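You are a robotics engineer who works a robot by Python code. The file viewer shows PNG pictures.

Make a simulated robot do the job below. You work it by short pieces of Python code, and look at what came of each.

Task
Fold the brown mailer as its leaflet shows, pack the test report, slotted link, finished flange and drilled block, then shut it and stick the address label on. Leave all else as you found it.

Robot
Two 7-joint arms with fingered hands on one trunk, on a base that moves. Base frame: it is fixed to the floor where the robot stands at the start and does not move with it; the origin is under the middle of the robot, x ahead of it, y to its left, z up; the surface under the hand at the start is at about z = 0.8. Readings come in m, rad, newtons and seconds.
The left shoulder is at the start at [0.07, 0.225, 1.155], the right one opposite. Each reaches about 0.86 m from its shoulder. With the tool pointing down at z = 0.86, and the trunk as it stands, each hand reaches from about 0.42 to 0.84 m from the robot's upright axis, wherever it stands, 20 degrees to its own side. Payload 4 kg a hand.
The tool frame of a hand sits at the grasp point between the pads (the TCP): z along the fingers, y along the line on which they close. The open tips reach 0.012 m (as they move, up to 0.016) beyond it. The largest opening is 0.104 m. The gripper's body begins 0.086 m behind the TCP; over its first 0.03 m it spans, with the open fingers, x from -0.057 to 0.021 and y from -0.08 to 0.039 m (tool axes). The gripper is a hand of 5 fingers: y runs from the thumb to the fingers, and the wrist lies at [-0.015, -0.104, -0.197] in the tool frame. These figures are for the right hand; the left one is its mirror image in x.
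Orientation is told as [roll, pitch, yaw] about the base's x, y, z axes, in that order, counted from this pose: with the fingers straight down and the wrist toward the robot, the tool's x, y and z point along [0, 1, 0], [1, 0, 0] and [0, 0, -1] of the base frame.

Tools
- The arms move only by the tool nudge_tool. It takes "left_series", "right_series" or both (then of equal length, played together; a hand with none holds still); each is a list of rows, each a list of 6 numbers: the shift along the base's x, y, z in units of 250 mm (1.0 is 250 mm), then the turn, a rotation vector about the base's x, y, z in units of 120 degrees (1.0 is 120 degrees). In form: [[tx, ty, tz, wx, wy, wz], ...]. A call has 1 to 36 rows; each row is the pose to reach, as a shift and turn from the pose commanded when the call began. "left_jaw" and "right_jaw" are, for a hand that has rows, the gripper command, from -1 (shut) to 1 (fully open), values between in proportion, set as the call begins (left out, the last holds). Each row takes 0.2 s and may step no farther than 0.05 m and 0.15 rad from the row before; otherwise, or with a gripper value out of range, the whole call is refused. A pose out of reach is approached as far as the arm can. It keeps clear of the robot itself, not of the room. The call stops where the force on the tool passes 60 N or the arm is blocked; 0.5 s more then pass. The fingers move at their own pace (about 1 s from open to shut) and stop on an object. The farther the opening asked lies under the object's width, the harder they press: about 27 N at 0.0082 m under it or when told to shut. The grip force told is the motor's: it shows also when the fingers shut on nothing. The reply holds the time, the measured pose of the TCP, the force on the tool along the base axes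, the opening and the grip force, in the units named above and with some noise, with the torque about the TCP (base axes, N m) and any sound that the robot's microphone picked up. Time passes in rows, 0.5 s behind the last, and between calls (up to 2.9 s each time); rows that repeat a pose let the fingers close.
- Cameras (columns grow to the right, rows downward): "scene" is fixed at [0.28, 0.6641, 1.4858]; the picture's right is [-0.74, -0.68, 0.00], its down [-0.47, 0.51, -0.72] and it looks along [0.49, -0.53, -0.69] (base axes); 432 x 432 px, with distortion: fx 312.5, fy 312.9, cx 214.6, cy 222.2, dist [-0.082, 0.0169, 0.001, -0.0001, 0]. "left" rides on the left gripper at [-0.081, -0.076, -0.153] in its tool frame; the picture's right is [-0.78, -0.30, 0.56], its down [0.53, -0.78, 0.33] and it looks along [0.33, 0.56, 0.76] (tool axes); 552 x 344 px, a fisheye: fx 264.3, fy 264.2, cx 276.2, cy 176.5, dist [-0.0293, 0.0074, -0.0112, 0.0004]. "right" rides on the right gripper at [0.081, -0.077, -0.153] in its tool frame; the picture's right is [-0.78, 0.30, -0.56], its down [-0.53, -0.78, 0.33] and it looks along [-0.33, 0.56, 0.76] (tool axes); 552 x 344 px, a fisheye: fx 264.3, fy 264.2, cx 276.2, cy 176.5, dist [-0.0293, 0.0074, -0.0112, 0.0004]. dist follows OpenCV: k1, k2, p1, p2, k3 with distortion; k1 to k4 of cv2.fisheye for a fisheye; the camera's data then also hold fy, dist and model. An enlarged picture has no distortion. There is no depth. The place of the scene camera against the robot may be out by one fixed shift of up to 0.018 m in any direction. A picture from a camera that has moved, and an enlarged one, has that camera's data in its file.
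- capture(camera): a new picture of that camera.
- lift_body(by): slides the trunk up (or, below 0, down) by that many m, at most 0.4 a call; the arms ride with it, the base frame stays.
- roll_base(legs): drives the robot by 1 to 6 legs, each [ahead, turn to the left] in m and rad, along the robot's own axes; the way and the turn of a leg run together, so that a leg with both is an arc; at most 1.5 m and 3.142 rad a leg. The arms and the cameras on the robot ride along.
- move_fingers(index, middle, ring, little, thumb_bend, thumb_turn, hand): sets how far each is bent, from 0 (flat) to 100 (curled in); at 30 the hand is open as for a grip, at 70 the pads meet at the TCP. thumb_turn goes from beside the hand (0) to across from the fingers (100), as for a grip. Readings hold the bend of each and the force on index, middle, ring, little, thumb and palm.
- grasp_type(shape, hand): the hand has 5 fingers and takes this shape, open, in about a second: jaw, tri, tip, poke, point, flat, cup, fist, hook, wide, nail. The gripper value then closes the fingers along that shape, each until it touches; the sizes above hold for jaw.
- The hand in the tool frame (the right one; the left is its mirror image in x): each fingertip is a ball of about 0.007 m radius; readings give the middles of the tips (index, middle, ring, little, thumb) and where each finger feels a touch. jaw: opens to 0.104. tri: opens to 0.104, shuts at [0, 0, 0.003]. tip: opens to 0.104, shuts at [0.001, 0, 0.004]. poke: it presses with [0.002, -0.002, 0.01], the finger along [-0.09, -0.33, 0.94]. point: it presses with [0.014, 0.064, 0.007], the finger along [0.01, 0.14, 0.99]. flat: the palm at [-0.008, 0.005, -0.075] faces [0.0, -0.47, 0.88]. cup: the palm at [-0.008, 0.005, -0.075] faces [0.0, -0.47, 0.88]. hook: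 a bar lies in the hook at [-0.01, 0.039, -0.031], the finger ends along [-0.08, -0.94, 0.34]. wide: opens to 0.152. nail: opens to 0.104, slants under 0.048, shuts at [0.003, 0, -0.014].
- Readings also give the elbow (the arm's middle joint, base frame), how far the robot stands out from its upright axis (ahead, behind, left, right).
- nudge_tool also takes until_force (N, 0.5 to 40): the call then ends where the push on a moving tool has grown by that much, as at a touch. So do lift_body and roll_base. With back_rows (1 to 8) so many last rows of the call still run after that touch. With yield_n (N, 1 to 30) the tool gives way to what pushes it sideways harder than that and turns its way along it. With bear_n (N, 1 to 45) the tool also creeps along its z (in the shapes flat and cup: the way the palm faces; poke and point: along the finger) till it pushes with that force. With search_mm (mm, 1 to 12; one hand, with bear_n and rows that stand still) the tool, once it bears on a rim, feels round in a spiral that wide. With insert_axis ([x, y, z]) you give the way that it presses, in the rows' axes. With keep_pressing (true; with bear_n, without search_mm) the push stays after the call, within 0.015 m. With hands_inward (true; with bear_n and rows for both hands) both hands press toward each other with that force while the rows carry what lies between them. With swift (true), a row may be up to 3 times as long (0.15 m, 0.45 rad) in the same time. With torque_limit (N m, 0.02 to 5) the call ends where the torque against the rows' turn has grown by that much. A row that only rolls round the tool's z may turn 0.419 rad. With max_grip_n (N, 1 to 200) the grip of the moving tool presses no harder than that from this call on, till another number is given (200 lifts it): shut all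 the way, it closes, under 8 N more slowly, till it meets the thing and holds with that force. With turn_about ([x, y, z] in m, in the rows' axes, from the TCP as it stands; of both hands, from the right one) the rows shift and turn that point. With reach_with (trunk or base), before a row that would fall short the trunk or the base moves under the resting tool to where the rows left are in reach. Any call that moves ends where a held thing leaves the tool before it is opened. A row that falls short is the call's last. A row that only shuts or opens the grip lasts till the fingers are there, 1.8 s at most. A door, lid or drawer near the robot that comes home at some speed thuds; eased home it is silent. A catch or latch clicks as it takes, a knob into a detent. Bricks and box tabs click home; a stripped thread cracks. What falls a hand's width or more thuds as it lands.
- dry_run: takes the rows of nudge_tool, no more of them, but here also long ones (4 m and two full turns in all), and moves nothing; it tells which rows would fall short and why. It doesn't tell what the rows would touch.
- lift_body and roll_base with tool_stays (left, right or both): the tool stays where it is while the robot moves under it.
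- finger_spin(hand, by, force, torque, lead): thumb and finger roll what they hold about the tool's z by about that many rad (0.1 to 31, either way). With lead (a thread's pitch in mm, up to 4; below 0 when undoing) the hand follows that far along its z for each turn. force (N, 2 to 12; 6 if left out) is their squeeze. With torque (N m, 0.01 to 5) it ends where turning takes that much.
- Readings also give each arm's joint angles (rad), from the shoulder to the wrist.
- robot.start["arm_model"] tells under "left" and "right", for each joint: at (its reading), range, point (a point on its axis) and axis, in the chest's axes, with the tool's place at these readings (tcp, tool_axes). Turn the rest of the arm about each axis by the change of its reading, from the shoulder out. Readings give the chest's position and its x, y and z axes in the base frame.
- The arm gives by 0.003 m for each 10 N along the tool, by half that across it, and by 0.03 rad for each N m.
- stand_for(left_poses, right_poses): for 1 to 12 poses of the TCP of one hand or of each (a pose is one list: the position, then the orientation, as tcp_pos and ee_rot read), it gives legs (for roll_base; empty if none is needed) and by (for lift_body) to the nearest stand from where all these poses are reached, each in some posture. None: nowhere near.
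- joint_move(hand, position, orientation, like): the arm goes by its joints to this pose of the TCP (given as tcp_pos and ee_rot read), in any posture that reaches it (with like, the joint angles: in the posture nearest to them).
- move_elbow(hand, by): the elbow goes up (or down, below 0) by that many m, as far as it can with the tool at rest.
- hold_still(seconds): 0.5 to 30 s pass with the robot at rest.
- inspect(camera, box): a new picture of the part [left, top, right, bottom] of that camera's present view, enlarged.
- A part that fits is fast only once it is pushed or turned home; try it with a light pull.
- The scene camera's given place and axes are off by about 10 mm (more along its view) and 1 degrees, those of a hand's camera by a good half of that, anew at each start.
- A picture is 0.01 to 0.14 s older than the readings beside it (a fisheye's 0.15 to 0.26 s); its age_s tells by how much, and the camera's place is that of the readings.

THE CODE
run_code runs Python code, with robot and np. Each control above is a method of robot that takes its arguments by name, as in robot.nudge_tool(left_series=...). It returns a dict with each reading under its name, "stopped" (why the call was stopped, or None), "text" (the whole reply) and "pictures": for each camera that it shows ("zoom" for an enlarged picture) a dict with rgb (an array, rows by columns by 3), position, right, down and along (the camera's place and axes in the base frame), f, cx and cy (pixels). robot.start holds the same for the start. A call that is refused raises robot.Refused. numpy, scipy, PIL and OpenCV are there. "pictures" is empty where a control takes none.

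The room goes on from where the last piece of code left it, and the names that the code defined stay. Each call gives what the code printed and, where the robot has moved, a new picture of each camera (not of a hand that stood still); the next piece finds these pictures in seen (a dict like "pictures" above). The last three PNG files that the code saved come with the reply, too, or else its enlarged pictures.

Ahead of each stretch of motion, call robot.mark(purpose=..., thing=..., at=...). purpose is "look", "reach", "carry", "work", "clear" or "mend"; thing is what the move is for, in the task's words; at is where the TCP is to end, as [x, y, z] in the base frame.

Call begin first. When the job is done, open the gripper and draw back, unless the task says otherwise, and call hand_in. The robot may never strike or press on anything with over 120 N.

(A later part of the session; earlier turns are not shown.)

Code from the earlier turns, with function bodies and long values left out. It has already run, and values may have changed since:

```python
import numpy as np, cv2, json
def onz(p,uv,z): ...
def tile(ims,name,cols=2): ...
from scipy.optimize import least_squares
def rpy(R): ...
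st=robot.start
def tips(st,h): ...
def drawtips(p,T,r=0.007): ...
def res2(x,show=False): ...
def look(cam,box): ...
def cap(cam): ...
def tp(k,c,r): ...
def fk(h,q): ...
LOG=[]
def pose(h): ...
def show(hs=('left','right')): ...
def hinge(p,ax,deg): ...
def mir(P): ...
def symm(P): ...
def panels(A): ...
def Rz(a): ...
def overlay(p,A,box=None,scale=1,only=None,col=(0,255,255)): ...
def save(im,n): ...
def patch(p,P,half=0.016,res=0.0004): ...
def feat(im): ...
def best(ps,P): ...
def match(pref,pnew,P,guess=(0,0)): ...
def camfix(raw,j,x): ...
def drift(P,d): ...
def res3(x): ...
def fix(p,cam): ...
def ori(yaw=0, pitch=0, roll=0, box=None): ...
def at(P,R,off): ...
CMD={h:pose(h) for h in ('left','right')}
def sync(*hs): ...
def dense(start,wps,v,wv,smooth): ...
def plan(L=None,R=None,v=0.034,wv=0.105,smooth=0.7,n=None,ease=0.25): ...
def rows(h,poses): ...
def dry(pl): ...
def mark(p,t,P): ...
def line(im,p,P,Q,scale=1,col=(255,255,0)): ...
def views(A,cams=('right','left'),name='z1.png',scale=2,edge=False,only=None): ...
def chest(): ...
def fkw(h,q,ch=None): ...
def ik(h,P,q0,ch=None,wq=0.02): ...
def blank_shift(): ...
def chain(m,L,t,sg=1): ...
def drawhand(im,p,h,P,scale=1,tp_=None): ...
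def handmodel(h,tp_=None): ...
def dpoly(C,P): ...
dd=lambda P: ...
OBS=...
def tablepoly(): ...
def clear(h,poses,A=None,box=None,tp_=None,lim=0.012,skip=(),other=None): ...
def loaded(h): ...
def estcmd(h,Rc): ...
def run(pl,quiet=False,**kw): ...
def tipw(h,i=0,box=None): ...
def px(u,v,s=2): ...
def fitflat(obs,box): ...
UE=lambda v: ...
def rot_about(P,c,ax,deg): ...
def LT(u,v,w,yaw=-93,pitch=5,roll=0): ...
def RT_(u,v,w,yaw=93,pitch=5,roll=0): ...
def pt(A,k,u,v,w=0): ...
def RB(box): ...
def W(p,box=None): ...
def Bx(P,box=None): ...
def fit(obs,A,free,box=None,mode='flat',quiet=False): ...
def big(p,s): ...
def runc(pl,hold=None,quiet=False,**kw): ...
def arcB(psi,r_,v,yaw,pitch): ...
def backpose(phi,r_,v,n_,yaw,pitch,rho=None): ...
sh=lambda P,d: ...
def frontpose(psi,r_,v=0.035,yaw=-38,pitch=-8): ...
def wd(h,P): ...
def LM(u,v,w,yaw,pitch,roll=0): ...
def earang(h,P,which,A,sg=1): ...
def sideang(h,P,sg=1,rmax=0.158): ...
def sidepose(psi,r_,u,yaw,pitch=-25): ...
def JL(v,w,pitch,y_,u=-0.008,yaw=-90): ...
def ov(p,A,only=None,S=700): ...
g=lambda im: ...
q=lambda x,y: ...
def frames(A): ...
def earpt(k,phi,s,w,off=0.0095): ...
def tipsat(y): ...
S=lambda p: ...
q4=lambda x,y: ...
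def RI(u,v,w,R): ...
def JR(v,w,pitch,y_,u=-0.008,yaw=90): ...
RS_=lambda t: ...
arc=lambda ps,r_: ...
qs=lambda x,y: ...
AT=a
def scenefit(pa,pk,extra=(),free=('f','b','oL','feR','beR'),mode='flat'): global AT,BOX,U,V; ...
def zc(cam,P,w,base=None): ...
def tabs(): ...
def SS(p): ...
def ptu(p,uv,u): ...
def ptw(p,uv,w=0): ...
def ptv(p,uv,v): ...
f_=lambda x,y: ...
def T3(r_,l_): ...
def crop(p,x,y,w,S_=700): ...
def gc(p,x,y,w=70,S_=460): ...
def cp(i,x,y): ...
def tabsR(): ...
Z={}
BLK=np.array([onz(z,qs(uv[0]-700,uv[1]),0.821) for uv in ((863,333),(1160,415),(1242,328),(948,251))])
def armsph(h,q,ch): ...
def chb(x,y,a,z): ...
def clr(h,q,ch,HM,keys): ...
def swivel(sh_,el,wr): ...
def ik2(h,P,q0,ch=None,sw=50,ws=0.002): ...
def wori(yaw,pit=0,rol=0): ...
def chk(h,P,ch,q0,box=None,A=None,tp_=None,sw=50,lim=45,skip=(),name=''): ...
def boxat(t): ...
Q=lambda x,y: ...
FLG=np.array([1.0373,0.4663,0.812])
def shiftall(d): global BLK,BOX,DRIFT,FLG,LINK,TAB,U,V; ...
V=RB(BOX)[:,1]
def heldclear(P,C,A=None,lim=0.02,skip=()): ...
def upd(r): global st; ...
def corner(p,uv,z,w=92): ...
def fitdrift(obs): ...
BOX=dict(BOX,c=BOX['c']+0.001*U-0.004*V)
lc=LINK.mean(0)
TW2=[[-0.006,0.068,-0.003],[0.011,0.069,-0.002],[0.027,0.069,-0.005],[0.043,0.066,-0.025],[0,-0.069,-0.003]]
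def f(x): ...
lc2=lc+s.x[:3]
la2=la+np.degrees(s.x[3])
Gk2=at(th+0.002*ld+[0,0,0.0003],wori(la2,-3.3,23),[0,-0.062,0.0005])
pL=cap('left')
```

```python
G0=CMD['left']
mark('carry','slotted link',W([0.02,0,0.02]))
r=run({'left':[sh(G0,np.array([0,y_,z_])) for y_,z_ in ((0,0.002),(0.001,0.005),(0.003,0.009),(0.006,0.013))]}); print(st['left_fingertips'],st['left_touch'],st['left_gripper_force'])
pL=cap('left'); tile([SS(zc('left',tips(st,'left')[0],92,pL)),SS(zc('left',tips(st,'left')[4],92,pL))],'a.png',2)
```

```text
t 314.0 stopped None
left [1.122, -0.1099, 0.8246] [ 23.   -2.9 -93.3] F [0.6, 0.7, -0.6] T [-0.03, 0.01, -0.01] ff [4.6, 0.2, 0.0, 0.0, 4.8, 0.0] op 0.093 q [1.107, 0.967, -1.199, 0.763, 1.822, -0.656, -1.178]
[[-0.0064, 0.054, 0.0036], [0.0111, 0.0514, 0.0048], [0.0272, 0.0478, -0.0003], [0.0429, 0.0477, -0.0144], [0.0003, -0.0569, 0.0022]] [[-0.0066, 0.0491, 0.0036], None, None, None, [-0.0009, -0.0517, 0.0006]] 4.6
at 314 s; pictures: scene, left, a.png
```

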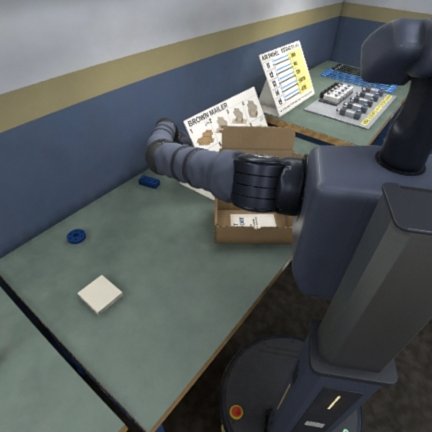

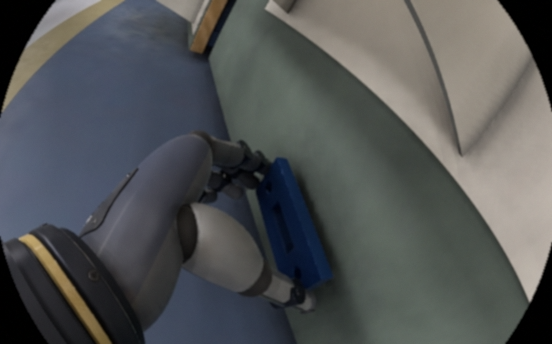

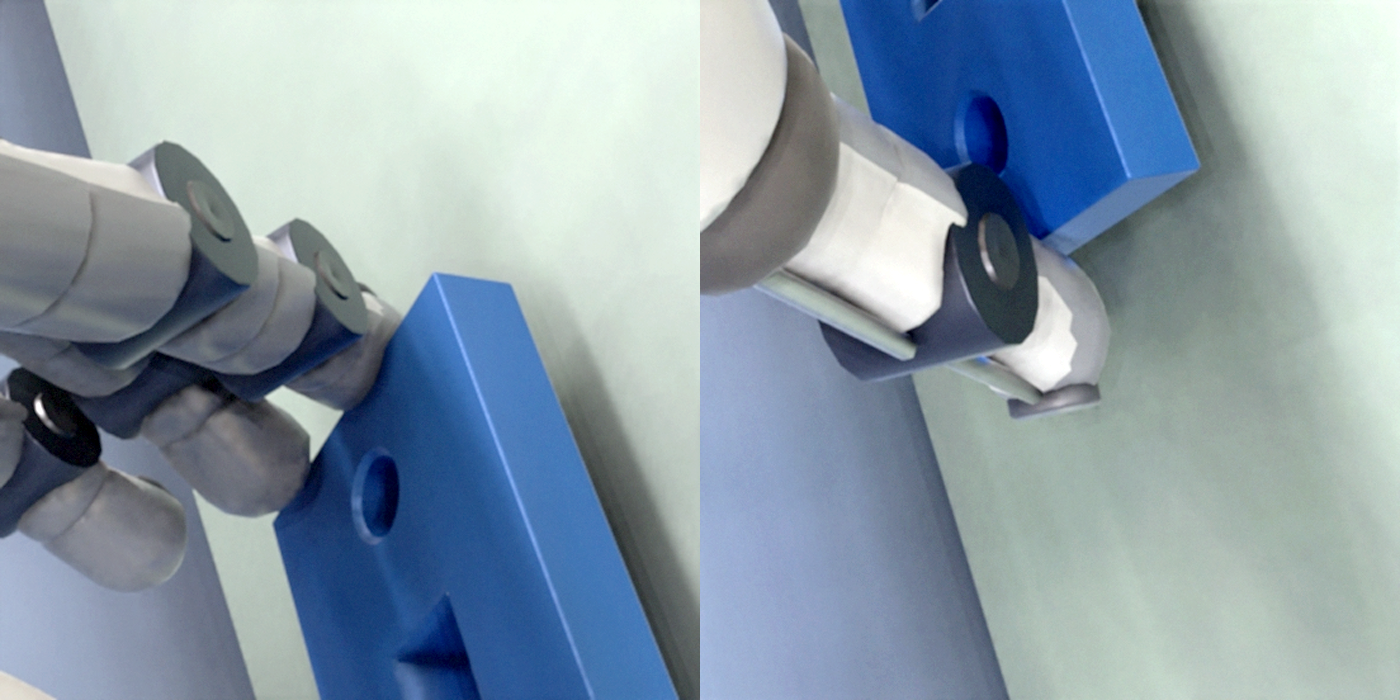

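```python
G1=CMD['left']
w1=(np.array([1.118,-0.05,0.848]),wori(-93,-3,23)); w2=(np.array([1.085,0.05,0.852]),wori(-95,-3,23)); w3=(np.array([0.97,0.165,0.846]),wori(-101,-3,21)); w4=(np.array([0.885,0.225,0.845]),wori(-112,-3,19))
P=plan(L=[w1,w2,w3,w4],v=0.028,ease=0.6)['left']; print(len(P))
Rg_=wori(la2,-3,23); CL=np.array([[a,b,c_] for a in (-0.026,0.019) for b in (-.05,0,.05) for c_ in (-0.002,-0.014)])@Rg_
OBS['block']=BLK.copy()
print(heldclear(P,CL,lim=0.025))
qq=st['left_joint angles']
for i,p in list(enumerate(P))[2::2]: qq=chk('left',p,None,qq,BOX,AT,None,sw=85,name=str(i),skip=('table',),lim=25)
dry({'left':P})
```

```text
16
{'block': (np.float64(15.0), 7)}
2 err 0.0 0.0 d 0.584 sw 85 el [0.84 0.27 1.08] [ 0.98  1.14 -1.05  0.98  1.77 -0.7  -1.13] {'wall': (21, 'little3')}
4 err 0.0 0.0 d 0.555 sw 85 el [0.83 0.33 1.08] [ 0.64  1.28 -0.71  1.18  1.75 -0.72 -1.12] {}
6 err 0.0 0.0 d 0.52 sw 85 el [0.81 0.39 1.07] [-0.13  1.33  0.05  1.38  1.76 -0.74 -1.16] {'block': (18, 'thumb3')}
8 err 0.0 0.0 d 0.475 sw 85 el [0.77 0.45 1.07] [-0.77  1.22  0.68  1.6   1.76 -0.78 -1.2 ] {}
10 err 0.0 0.0 d 0.438 sw 85 el [0.72 0.5  1.07] [-1.03  1.06  0.93  1.76  1.79 -0.83 -1.28] {}
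12 err 0.0 0.0 d 0.413 sw 84 el [0.68 0.52 1.06] [-1.12  0.92  1.03  1.87  1.84 -0.93 -1.42] {}
14 err 0.0 0.0 d 0.398 sw 81 el [0.65 0.53 1.05] [-1.12  0.8   1.07  1.93  1.85 -1.05 -1.51] {}
DRY every row is in reach
left fingertips at the last pose, as now bent (base frame): [[0.858, 0.177, 0.842], [0.875, 0.174, 0.847], [0.889, 0.171, 0.856], [0.898, 0.168, 0.876], [0.907, 0.277, 0.84]]
at 314 s; pictures: scene
```

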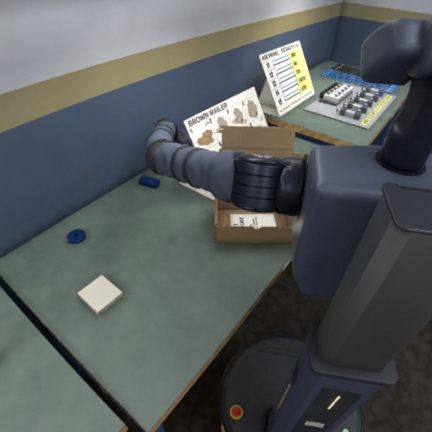

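```python
ba=np.degrees(BOX['a'])
x1=(W([-0.03,0.215,0.10]),wori(ba-75,-3,18)); x2=(W([-0.012,0.12,0.125]),wori(ba-86,-3,17)); x3=(W([0.012,0.01,0.105]),wori(ba-90,-3,17)); x4=(W([0.018,0.0,0.022]),wori(ba-90,-3,18))
CMDs=CMD['left']; CMD['left']=w4; P2=plan(L=[x1,x2,x3,x4],v=0.028,ease=0.6)['left']; CMD['left']=CMDs
print(len(P2)); dry({'left':P+P2})
r=run({'left':P}); print(st['left_fingertips'],st['left_touch'],st['left_gripper_force'],st['left_elbow'])
pL=cap('left'); tile([SS(zc('left',tips(st,'left')[0],92,pL)),SS(zc('left',tips(st,'left')[4],92,pL))],'a.png',2)
```

```text
15
DRY every row is in reach
left fingertips at the last pose, as now bent (base frame): [[0.619, -0.017, 0.821], [0.632, -0.028, 0.826], [0.643, -0.036, 0.834], [0.65, -0.044, 0.854], [0.709, 0.048, 0.819]]
left off by [ 0.2353 -0.3121 -0.0088] 0.345
NOTE ['stopped in row 4 (left hand): the held thing left the tool; the commanded pose is now the measured one']
t 315.1 stopped stopped in row 4 (left hand): the held thing left the tool; the commanded pose is now the measured one
left [1.1203, -0.0871, 0.8362] [ 23.1  -2.8 -93.9] F [-1.4, -0.4, 0.3] T [-0.01, 0.02, 0.01] ff [0.0, 0.0, 0.1, 0.0, 0.1, 0.0] op 0.0916 q [1.075, 1.065, -1.178, 0.887, 1.813, -0.661, -1.143]
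[[-0.0065, 0.0532, 0.0046], [0.0114, 0.0527, 0.0036], [0.0276, 0.0527, 0.0001], [0.0432, 0.0532, -0.0167], [0.0005, -0.0542, 0.0031]] None 0.0 [0.8458, 0.247, 1.0779]
at 315 s; pictures: scene, left, a.png
```

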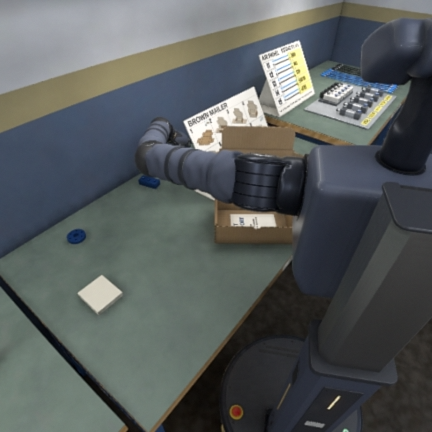

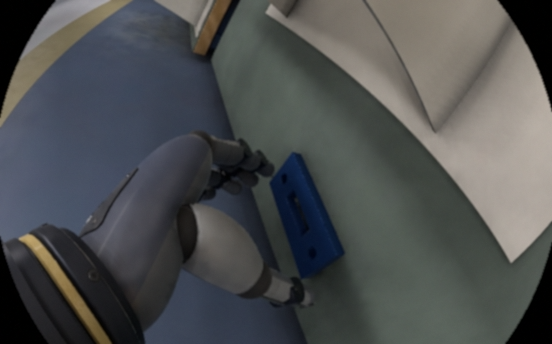

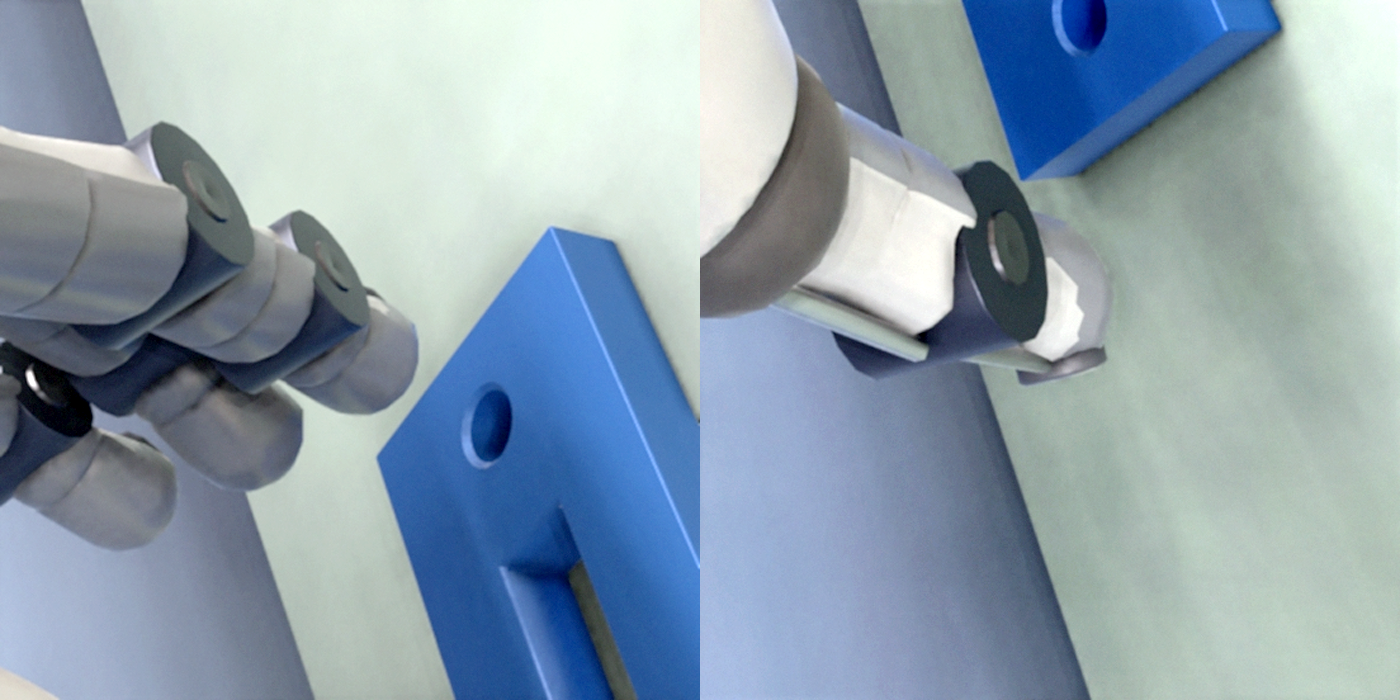

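```python
pL=cap('left'); Z['a']=zc('left',lc2,170,pL); im=SS(Z['a']).copy()
tile([im],'d.png',1)
```

```text
at 315 s; pictures: d.png
```

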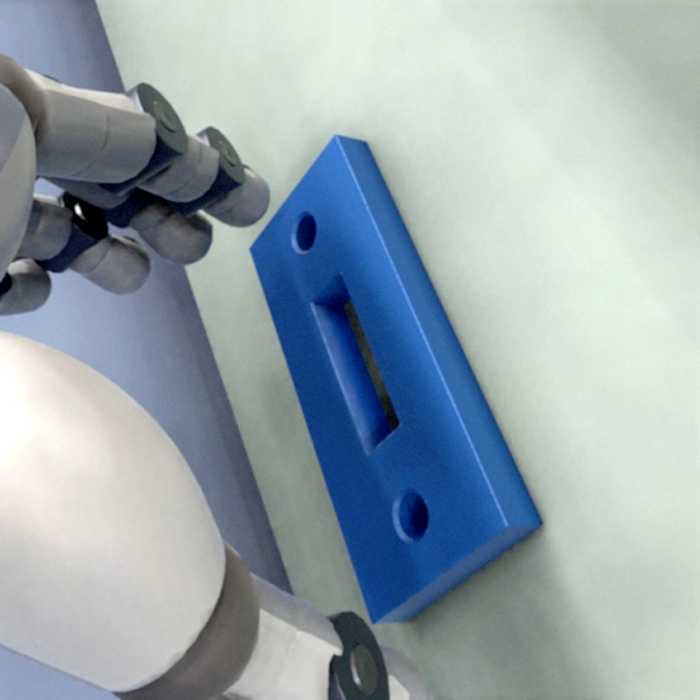

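```python
uvs=[(373,624),(507,529),(336,134),(249,249)]
s=least_squares(f,np.zeros(4)); print(s.x.round(4),np.abs(s.fun).max())
L4=np.array([onz(Z['a'],q(*uv),0.81) for uv in uvs]); lc3=L4.mean(0); la3=np.degrees(np.arctan2(*((L4[2]+L4[3]-L4[0]-L4[1])[[1,0]]))); print(lc3,la3,lc+s.x[:3])
ld=np.array([np.cos(np.radians(la3)),np.sin(np.radians(la3)),0]); ln=np.array([-ld[1],ld[0],0])
Rl=wori(la3+2,-2.8,22)
thumb_t=np.r_[lc3[:2],0.8070]-ld*(0.0495+0.0072)+0.0015*ln
Gk=at(thumb_t,Rl,[0,-0.0635,0.0]); print(Gk[0],Gk[0]+Rl@np.array([-0.0063,0.050,0.0045]))
chk('left',Gk,None,st['left_joint angles'],BOX,AT,TW2,sw=85,skip=('table',),lim=45)
P=[(Gk[0]-0.009*ld+[0,0,0.024],Rl),(Gk[0]-0.005*ld+[0,0,0.018],Rl),(Gk[0]-0.004*ld+[0,0,0.009],Rl),(Gk[0]-0.004*ld+[0,0,0.002],Rl),(Gk[0]-0.002*ld,Rl),Gk]
mark('mend','slotted link',Gk[0])
r=run({'left':P},left_jaw=0.49,max_grip_n=8); print(st['left_fingertips'],st['left_touch'],tips(st,'left').round(4))
```

```text
[0.0013 0.0073 0.0006 0.0018] 0.2101496792474844
[ 1.12098773 -0.10228931  0.81      ] -92.17257502399686 [ 1.12044598 -0.10187119  0.81056181]
[ 1.12328308 -0.10910734  0.80987609] [ 1.1180595  -0.15925196  0.80561336]
 err 0.0 0.0 d 0.612 sw 85 el [0.84 0.21 1.06] [ 1.08  0.94 -1.17  0.73  1.8  -0.65 -1.15] {'leaflet': (30, 'fore'), 'wall': (19, 'little3'), 'prop': (29, 'cam'), 'propback': (29, 'cam')}
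t 316.6 stopped None
left [1.1232, -0.1076, 0.8097] [ 22.1  -2.5 -91. ] F [-0.1, 0.8, 0.0] T [0.01, 0.03, 0.01] ff [0.1, 0.0, 0.1, 0.1, 0.1, 0.0] op 0.1142 q [1.077, 0.946, -1.169, 0.731, 1.792, -0.649, -1.145]
[[-0.0061, 0.0636, -0.0004], [0.0111, 0.064, 0.0016], [0.0271, 0.0644, -0.0023], [0.0436, 0.0608, -0.0232], [-0.0001, -0.065, -0.0011]] None [[ 1.1163 -0.1711  0.8106]
 [ 1.133  -0.1716  0.8152]
 [ 1.1464 -0.1718  0.8248]
 [ 1.1539 -0.1672  0.8502]
 [ 1.1238 -0.0426  0.8078]]
at 317 s; pictures: scene, left
```

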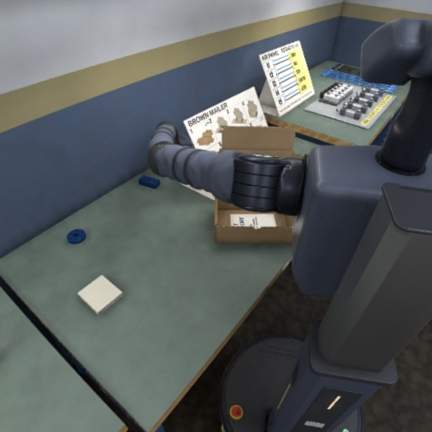

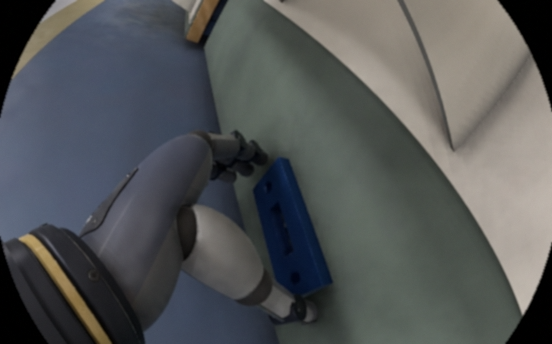

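```python
th=CMD['left'][0]+CMD['left'][1]@np.array([0,-0.065,-0.001])
Gk2=at(th+0.003*ld+[0,0,-0.0003],wori(la3+2,-3.9,22),[0,-0.065,-0.001])
r=run({'left':[Gk2]*2}); print(st['left_touch'],tips(st,'left').round(4), pose('left')[0]+pose('left')[1]@np.array([-0.0063,0.050,0.0045]))
r=upd(robot.move_fingers(hand='left',index=46)); show(['left']); print(st['left_fingertips'],st['left_touch'],tips(st,'left').round(4),st['left_bend'],st['left_gripper_force'])
pL=cap('left'); tile([SS(zc('left',tips(st,'left')[0],92,pL)),SS(zc('left',tips(st,'left')[4],92,pL))],'a.png',2)
```

```text
t 317.1 stopped None
left [1.1226, -0.1101, 0.8096] [ 22.4  -3.5 -91.6] F [-0.6, 0.2, 1.4] T [0.08, 0.0, 0.02] ff [0.0, 0.0, 0.0, 0.0, 1.7, 0.0] op 0.1145 q [1.066, 0.942, -1.152, 0.731, 1.812, -0.641, -1.175]
[None, None, None, None, [-0.0029, -0.0682, 0.0032]] [[ 1.1151 -0.1735  0.8115]
 [ 1.1317 -0.1741  0.8162]
 [ 1.145  -0.1743  0.826 ]
 [ 1.1525 -0.1693  0.8513]
 [ 1.1239 -0.0452  0.8066]] [ 1.11712363 -0.16027661  0.80609892]
t 319.1 stopped None
left [1.1224, -0.1105, 0.8101] [ 22.4  -3.5 -91.6] F [0.2, 0.2, 0.9] T [-0.03, 0.01, -0.01] ff [3.0, 0.0, 0.0, 0.0, 2.1, 0.0] op 0.0975 q [1.066, 0.944, -1.152, 0.731, 1.81, -0.641, -1.173]
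[[-0.0056, 0.0474, 0.0045], [0.0111, 0.064, 0.0016], [0.0271, 0.0644, -0.0023], [0.0436, 0.0608, -0.0232], [0.0002, -0.0637, -0.0016]] [[-0.0068, 0.0454, 0.0056], None, None, None, [0.0002, -0.0581, -0.0032]] [[ 1.1176 -0.1581  0.8067]
 [ 1.1315 -0.1745  0.8167]
 [ 1.1448 -0.1747  0.8265]
 [ 1.1523 -0.1697  0.8518]
 [ 1.1237 -0.0468  0.8078]] [39.0, 28.0, 27.0, 26.0, 38.0, 97.0] 2.3
at 319 s; pictures: scene, left, a.png
```

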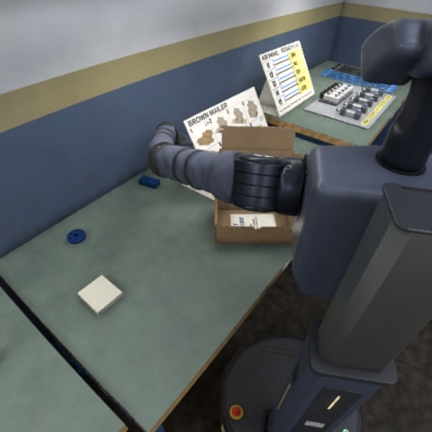

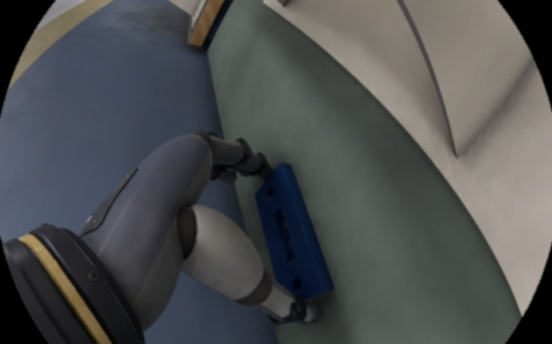

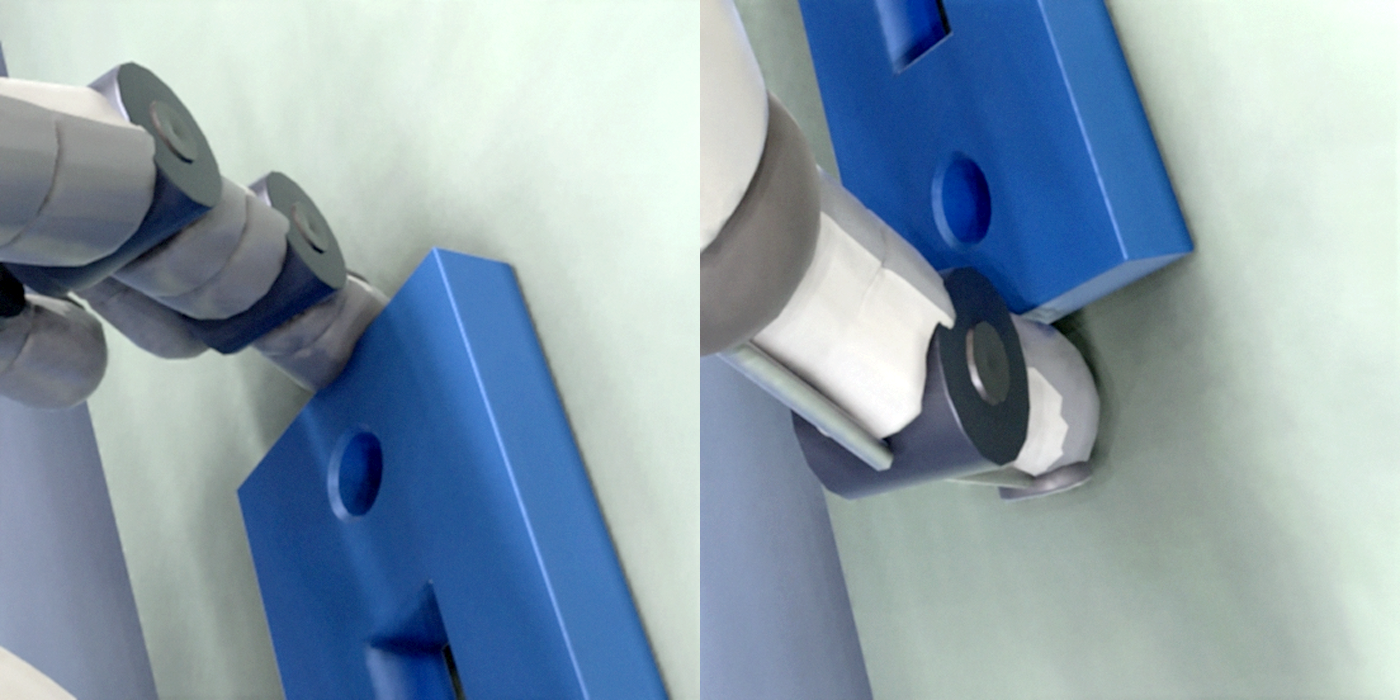

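```python
G0=CMD['left']
mark('carry','slotted link',W([0.02,0,0.02]))
r=run({'left':[sh(G0,np.array([0,y_,z_])) for y_,z_ in ((0,0.0015),(0.001,0.003),(0.002,0.0045))]}); print(st['left_fingertips'],st['left_touch'],st['left_gripper_force'],st['left_bend'])
pL=cap('left'); tile([SS(zc('left',tips(st,'left')[0],92,pL)),SS(zc('left',tips(st,'left')[4],92,pL))],'a.png',2)
```

```text
left off by [-0.     -0.     -0.0051] 0.008
NOTE ['stopped in row 2 (left hand): the held thing left the tool; the commanded pose is now the measured one']
t 319.8 stopped stopped in row 2 (left hand): the held thing left the tool; the commanded pose is now the measured one
left [1.1227, -0.1101, 0.8101] [ 22.4  -3.8 -91.4] F [0.7, 0.2, 0.4] T [-0.06, 0.0, -0.03] ff [3.3, 0.0, 0.0, 0.0, 2.2, 0.1] op 0.0972 q [1.065, 0.946, -1.148, 0.735, 1.812, -0.639, -1.175]
[[-0.0061, 0.0477, 0.0051], [0.0111, 0.064, 0.0016], [0.0271, 0.0644, -0.0023], [0.0436, 0.0608, -0.0232], [0.0002, -0.0653, -0.001]] [[-0.0069, 0.045, 0.0061], None, None, None, [-0.0003, -0.0571, -0.0026]] 2.6 [39.0, 28.0, 27.0, 26.0, 17.0, 97.0]
at 320 s; pictures: scene, a.png
```

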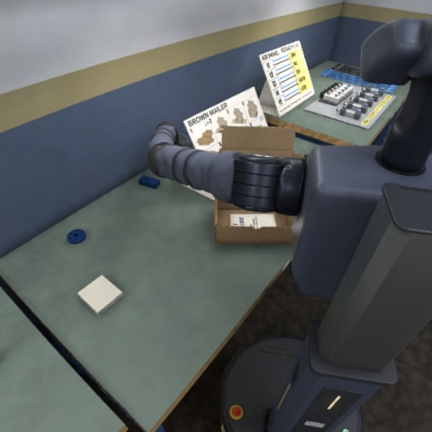

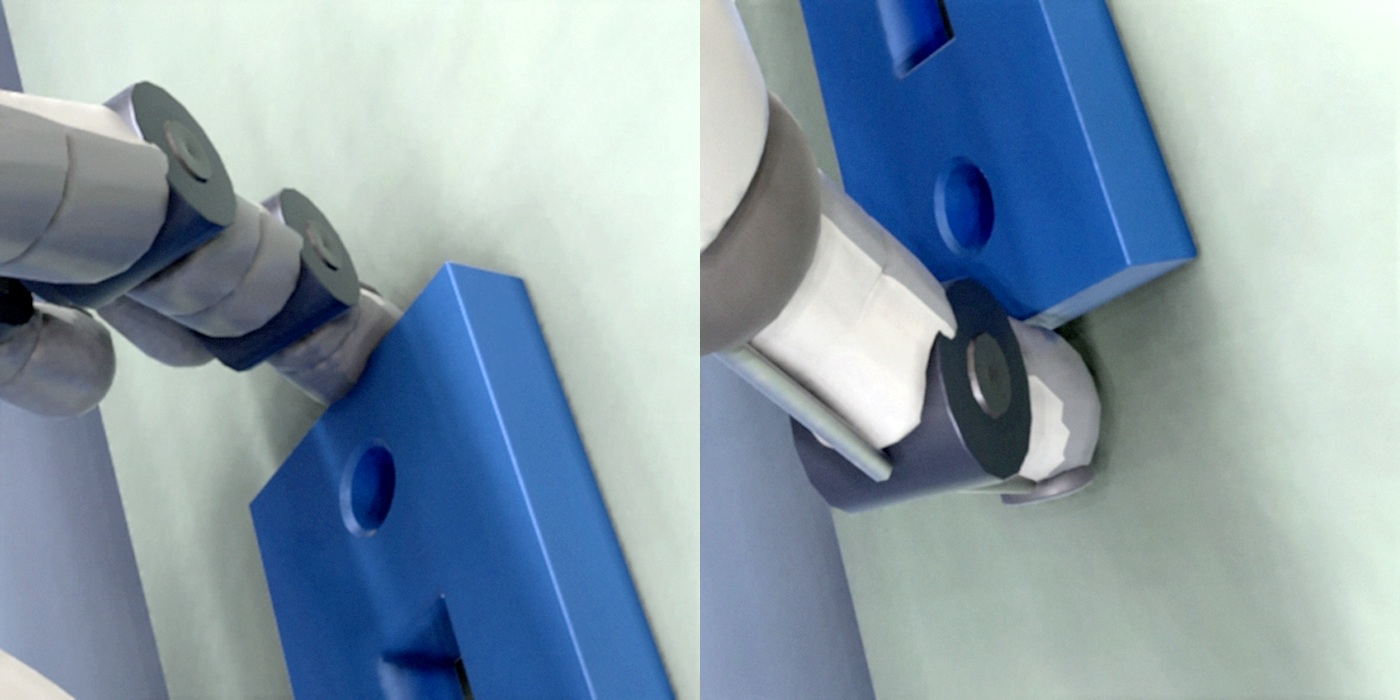

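```python
G0=CMD['left']
r=run({'left':[sh(G0,np.array([0,0,0.0012]))]},max_grip_n=17)
r=upd(robot.move_fingers(hand='left',index=54)); show(['left']); print(st['left_fingertips'],st['left_touch'],tips(st,'left').round(4),st['left_bend'],st['left_gripper_force'])
pL=cap('left'); tile([SS(zc('left',tips(st,'left')[0],92,pL)),SS(zc('left',tips(st,'left')[4],92,pL))],'a.png',2)
```

```text
t 320.8 stopped None
left [1.1225, -0.1101, 0.813] [ 22.4  -3.8 -91.6] F [-0.2, -0.6, -0.6] T [-0.01, -0.02, 0.02] ff [2.1, 0.1, 0.0, 0.0, 2.1, 0.0] op 0.0972 q [1.068, 0.948, -1.154, 0.744, 1.805, -0.641, -1.161]
t 321.7 stopped None
left [1.1228, -0.1097, 0.8129] [ 22.4  -3.8 -91.4] F [0.1, 0.4, 0.4] T [-0.03, 0.01, 0.0] ff [4.8, 0.0, 0.1, 0.0, 4.6, 0.0] op 0.0956 q [1.068, 0.949, -1.154, 0.744, 1.805, -0.641, -1.162]
[[-0.0061, 0.0439, 0.0052], [0.0111, 0.064, 0.0016], [0.0271, 0.0644, -0.0023], [0.0436, 0.0608, -0.0232], [-0.0006, -0.0656, -0.0023]] [[-0.0062, 0.0404, 0.0046], None, None, None, [-0.0011, -0.0604, -0.0029]] [[ 1.118  -0.1539  0.8087]
 [ 1.1321 -0.1736  0.8199]
 [ 1.1454 -0.1737  0.8296]
 [ 1.1528 -0.1686  0.8549]
 [ 1.123  -0.0441  0.8105]] [41.0, 28.0, 27.0, 26.0, 15.0, 97.0] 4.5
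at 322 s; pictures: scene, a.png
```

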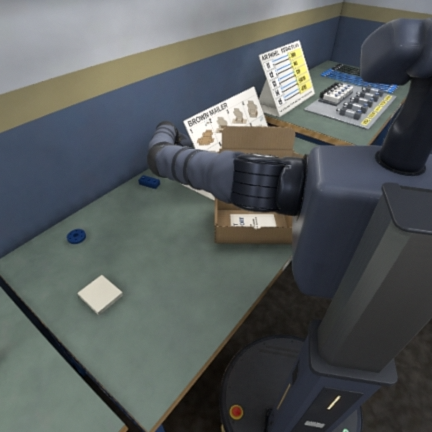

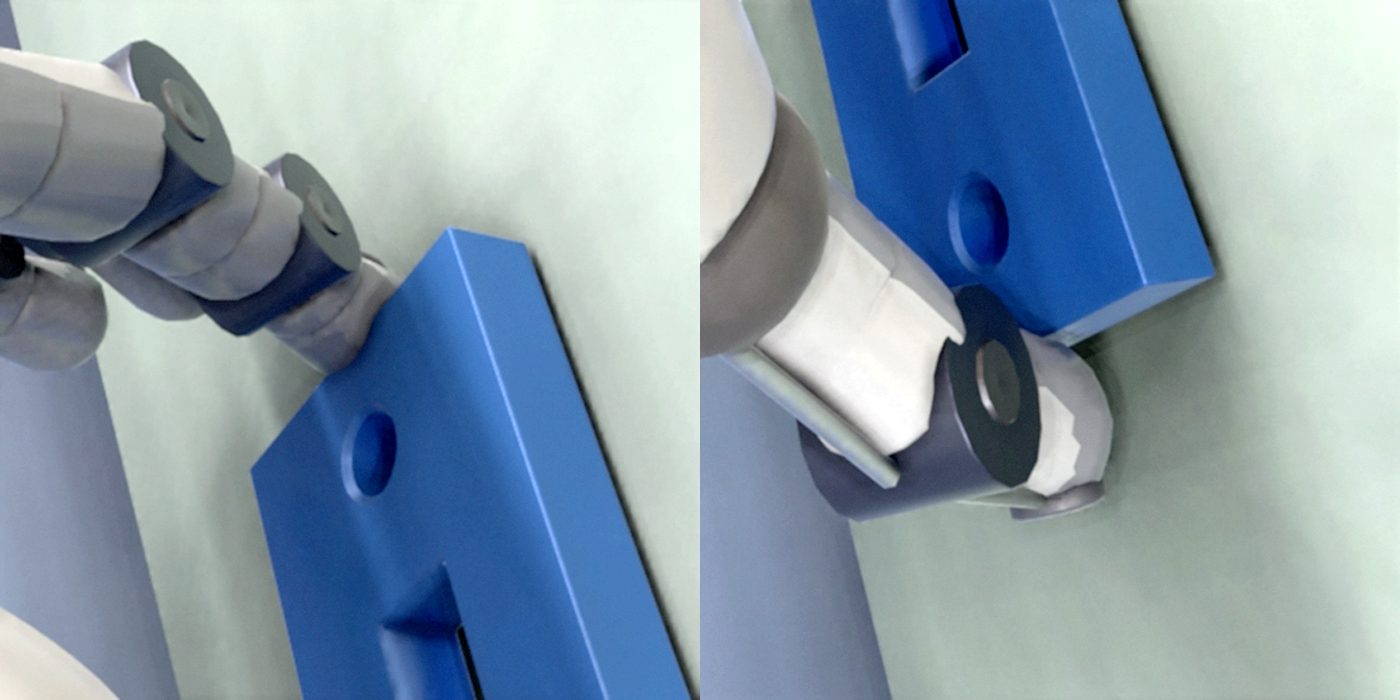

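```python
def gripview(): return [SS(look('left',[215,115,307,207])),SS(look('left',[255,250,347,342]))]
gv0=gripview()
G1=CMD['left']
w1=(np.array([1.118,-0.05,0.822]),wori(-92.5,-3.9,22))
r=run(plan(L=[w1],v=0.012,ease=0.6)); print(st['left_fingertips'],st['left_touch'],st['left_gripper_force'])
tile(gv0+gripview(),'a.png',2)
```

```text
t 323.3 stopped None
left [1.1187, -0.0484, 0.8227] [ 22.1  -3.8 -94.1] F [-0.3, -0.2, -0.9] T [0.01, 0.0, 0.0] ff [4.8, 0.0, 0.1, 0.1, 4.8, 0.1] op 0.0955 q [0.953, 1.14, -1.086, 0.944, 1.892, -0.656, -1.222]
[[-0.0061, 0.0439, 0.0052], [0.0111, 0.064, 0.0016], [0.0271, 0.0644, -0.0023], [0.0436, 0.0608, -0.0232], [0.0, -0.0651, -0.0014]] [[-0.0049, 0.0399, 0.0043], None, None, None, [-0.001, -0.0591, -0.0022]] 4.6
at 323 s; pictures: scene, left, a.png
```

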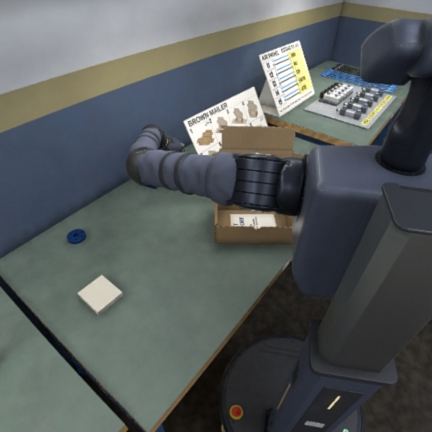

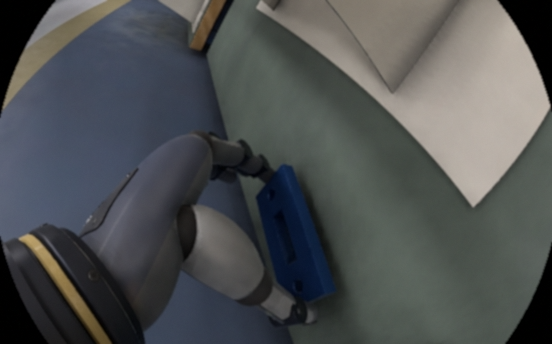

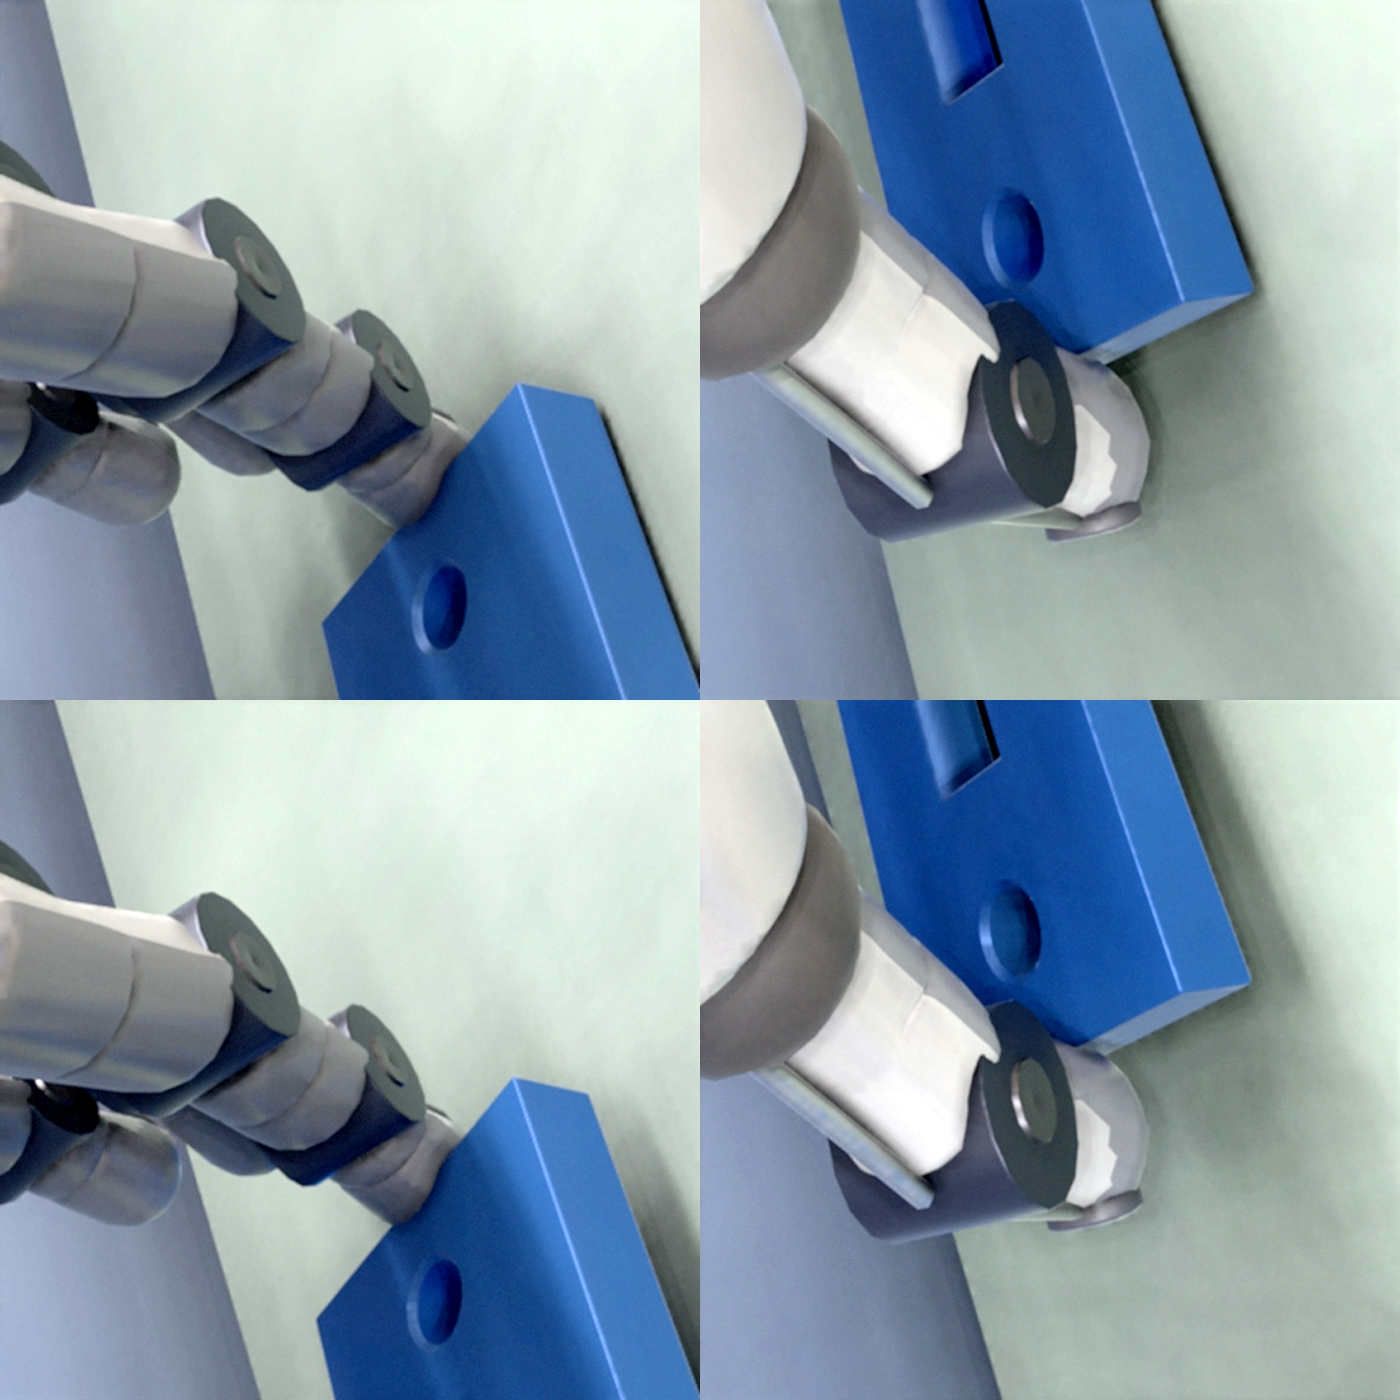

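```python
w1=(np.array([1.112,-0.015,0.852]),wori(-94,-3.9,22)); w2=(np.array([1.075,0.065,0.862]),wori(-96,-3.9,22)); w3=(np.array([0.96,0.175,0.875]),wori(-103,-3.9,21)); w4=(np.array([0.865,0.235,0.905]),wori(-114,-3.9,19))
x1=(W([-0.022,0.20,0.125]),wori(ba-78,-3.9,17)); x2=(W([-0.002,0.10,0.125]),wori(ba-88,-3.9,17)); x3=(W([0.022,0.022,0.10]),wori(ba-90,-3.9,19)); x4=(W([0.026,0.016,0.045]),wori(ba-90,-3.9,21.5)); x5=(W([0.026,0.016,0.0175]),wori(ba-90,-3.9,22))
P=plan(L=[w1,w2,w3,w4,x1,x2,x3,x4],v=0.028,ease=0.6)['left']; print(len(P))
CL=np.array([[a,b,c_] for a in (-0.026,0.019) for b in (-.04,0,.06) for c_ in (-0.0,-0.011)])@wori(-92,-3.9,22)
print(heldclear(P,CL,lim=0.025),clear('left',P+[x5],AT,lim=0.02,skip=('table','base')))
qq=st['left_joint angles']
for i,p in list(enumerate(P+[x5]))[1::3]: qq=chk('left',p,None,qq,BOX,AT,None,sw=75,name=str(i),skip=('table','base'),lim=25)
dry({'left':P+[x5]})
```

```text
27
{'block': (np.float64(23.1), 3), 'oL': (np.float64(23.0), 21), 'sL': (np.float64(22.1), 21), 'iL': (np.float64(22.1), 21)} {'sL': (np.float64(19.7), 'thumb3', 22), 'iL': (np.float64(19.7), 'thumb3', 22), 'lid': (np.float64(15.5), 'little3', 26), 'b': (np.float64(15.6), 'little3', 27)}
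1 err 0.0 0.0 d 0.577 sw 75 el [0.83 0.3  1.05] [ 0.69  1.14 -0.62  1.03  1.66 -0.8  -1.17] {}
4 err 0.0 0.0 d 0.543 sw 75 el [0.82 0.36 1.05] [ 0.25  1.23 -0.18  1.25  1.66 -0.86 -1.17] {}
7 err 0.0 0.0 d 0.491 sw 85 el [0.78 0.44 1.08] [ 2.48  1.86 -2.54  1.52  1.81 -0.8  -1.22] {}
10 err 0.0 0.0 d 0.431 sw 75 el [0.71 0.5  1.04] [ 2.23  2.16 -2.15  1.79  1.74 -1.02 -1.28] {}
13 err 0.0 0.0 d 0.377 sw 75 el [0.63 0.54 1.05] [ 2.02  2.38 -1.9   2.01  1.89 -1.21 -1.45] {}
16 err 0.0 0.0 d 0.319 sw 75 el [0.65 0.54 1.06] [ 2.01  2.33 -1.9   2.23  1.94 -1.28 -1.39] {}
19 err 0.0 0.0 d 0.276 sw 75 el [0.71 0.5  1.06] [ 2.15  2.14 -2.11  2.38  1.85 -1.19 -1.21] {}
22 err 0.0 0.0 d 0.258 sw 77 el [0.76 0.46 1.05] [ 2.42  1.98 -2.54  2.44  1.62 -1.01 -1.  ] {'oL': (24, 'thumb3'), 'sL': (20, 'thumb3'), 'iL': (20, 'thumb3')}
25 err 0.0 0.0 d 0.267 sw 97 el [0.8  0.43 1.12] [ 2.1   1.73 -2.54  2.41  1.49 -0.59 -0.96] {'b': (24, 'ring3'), 'lid': (17, 'little3'), 'sL': (21, 'thumb2'), 'iL': (21, 'thumb2')}
DRY every row is in reach
left fingertips at the last pose, as now bent (base frame): [[0.645, -0.008, 0.816], [0.639, -0.031, 0.826], [0.647, -0.042, 0.837], [0.656, -0.045, 0.862], [0.733, 0.057, 0.818]]
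at 323 s; pictures: scene
```

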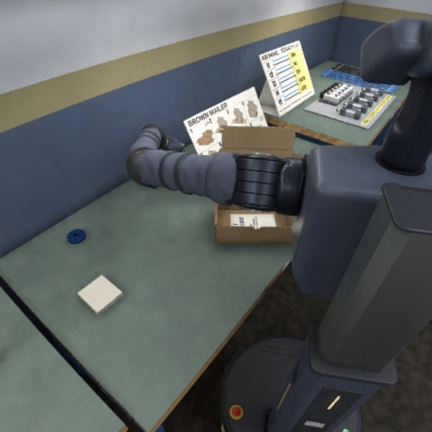

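```python
mark('carry','slotted link',x5[0])
r=run({'left':P}); print(st['left_fingertips'],st['left_touch'],st['left_gripper_force'],st['left_elbow'],Bx(st['left_tcp_pos']))
pL=cap('left'); tile([overlay(pL,AT,scale=2)],'a.png',1)
```

```text
t 329.2 stopped None
left [0.6833, 0.0169, 0.8477] [  21.4   -3.7 -141.7] F [0.6, -0.1, -0.2] T [0.02, -0.01, 0.02] ff [4.8, 0.1, 0.1, 0.0, 4.7, 0.0] op 0.0954 q [0.637, 1.632, -1.199, 2.391, 1.456, -0.387, -0.904]
[[-0.0061, 0.0439, 0.0052], [0.0111, 0.064, 0.0016], [0.0271, 0.0644, -0.0023], [0.0436, 0.0608, -0.0232], [0.0, -0.0651, -0.0014]] [[-0.0063, 0.0397, 0.0045], None, None, None, [-0.0011, -0.0592, -0.0023]] 4.4 [0.815, 0.4046, 1.1591] [0.02642194 0.01619574 0.0461    ]
at 329 s; pictures: scene, left, a.png
```

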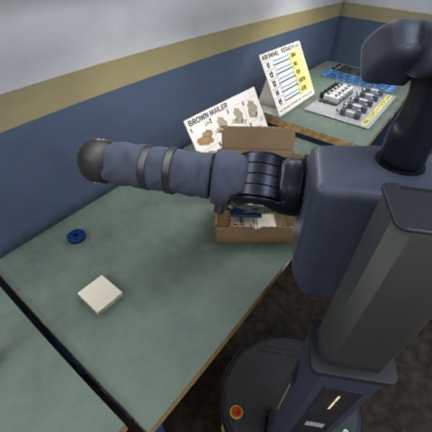

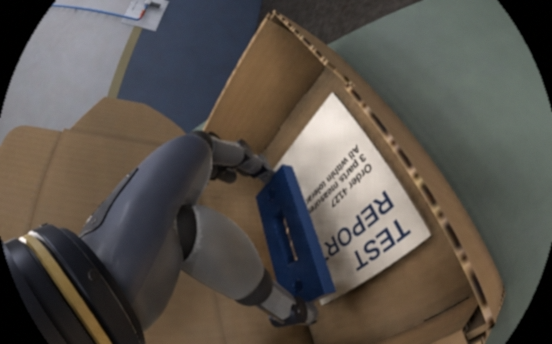

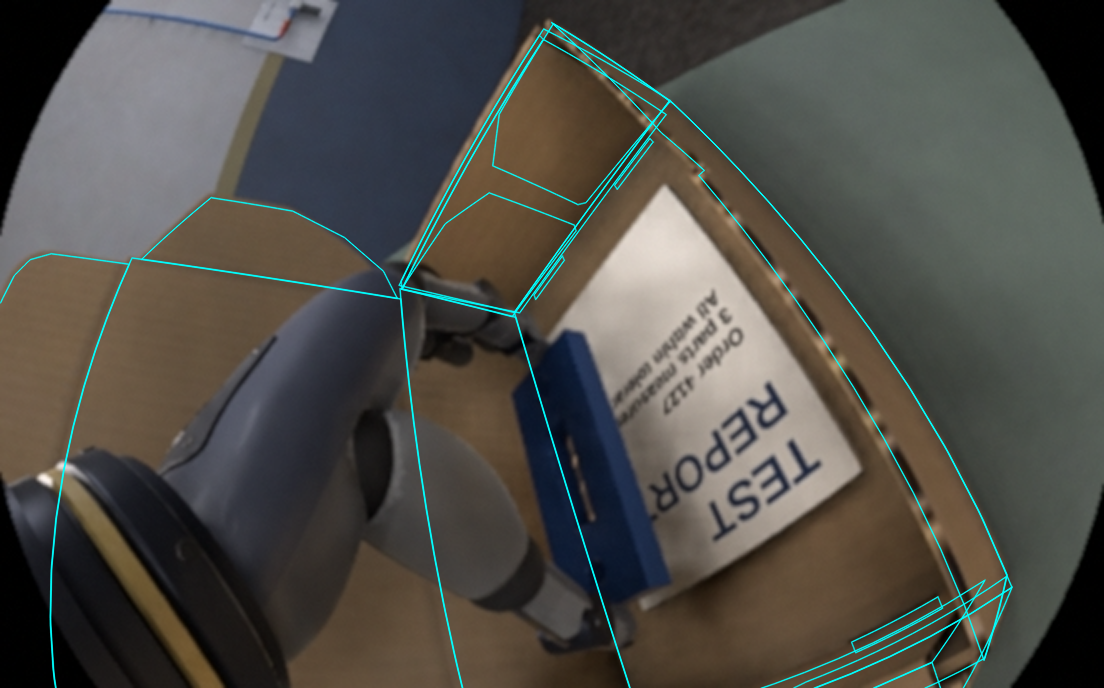

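```python
x5=(W([0.026,0.016,0.0145]),wori(ba-90,-3.9,22))
r=run(plan(L=[x5],v=0.006,ease=0.5),until_force=2.0); print(Bx(st['left_tcp_pos']),Bx(tips(st,'left')).round(4),st['left_touch'])
p0=CMD['left']
y1=(p0[0]+[0,0,0.004]+0.001*V,p0[1]); y2=(W([0.02,0.02,0.105]),wori(ba-90,-3,17)); y3=(W([-0.01,0.13,0.13]),wori(ba-84,-2,12)); y4=(np.array([0.90,0.30,0.915]),wori(-90,0,5))
Rf=wori(-60,-0.5,0); y5=(np.r_[FLG[:2],0.862]+[-0.012,-0.004,0],Rf)
CMD['left']=y1; P=[p0,y1]+plan(L=[y2,y3,y4,y5],v=0.036,smooth=0.5)['left']; CMD['left']=p0
print(len(P),clear('left',P[3:],AT,tp_=TW2,lim=0.02,skip=('table','base')))
d_=dry({'left':P+[(np.r_[FLG[:2],0.811],Rf)]})
```

```text
left off by [-0.0014 -0.0012  0.0029] 0.007
NOTE ["stopped in row 6 (left hand): the force on the tool changed by as much as was asked; the commanded pose now lies on the row's line, as far along as the tool got"]
t 331.3 stopped stopped in row 6 (left hand): the force on the tool changed by as much as was asked; the commanded pose now lies on the row's line, as far along as the tool got
left [0.6815, 0.0159, 0.819] [  21.8   -3.9 -141.9] F [0.0, 0.5, 0.1] T [-0.06, 0.03, 0.02] ff [6.2, 0.0, 0.0, 0.0, 4.7, 0.1] op 0.0954 q [0.588, 1.583, -1.243, 2.347, 1.342, -0.33, -0.869]
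[0.0260457  0.01417128 0.0174    ] [[ 0.0212 -0.03    0.0133]
 [ 0.0353 -0.0498  0.0244]
 [ 0.0487 -0.0498  0.0339]
 [ 0.0565 -0.0447  0.0592]
 [ 0.0272  0.0792  0.0143]] [[-0.0062, 0.0426, 0.0053], None, None, None, [-0.001, -0.0598, -0.0037]]
21 {}
DRY every row is in reach
left fingertips at the last pose, as now bent (base frame): [[1.067, 0.395, 0.805], [1.091, 0.387, 0.809], [1.106, 0.394, 0.814], [1.118, 0.406, 0.834], [1.018, 0.494, 0.812]]
at 331 s; pictures: scene, left
```

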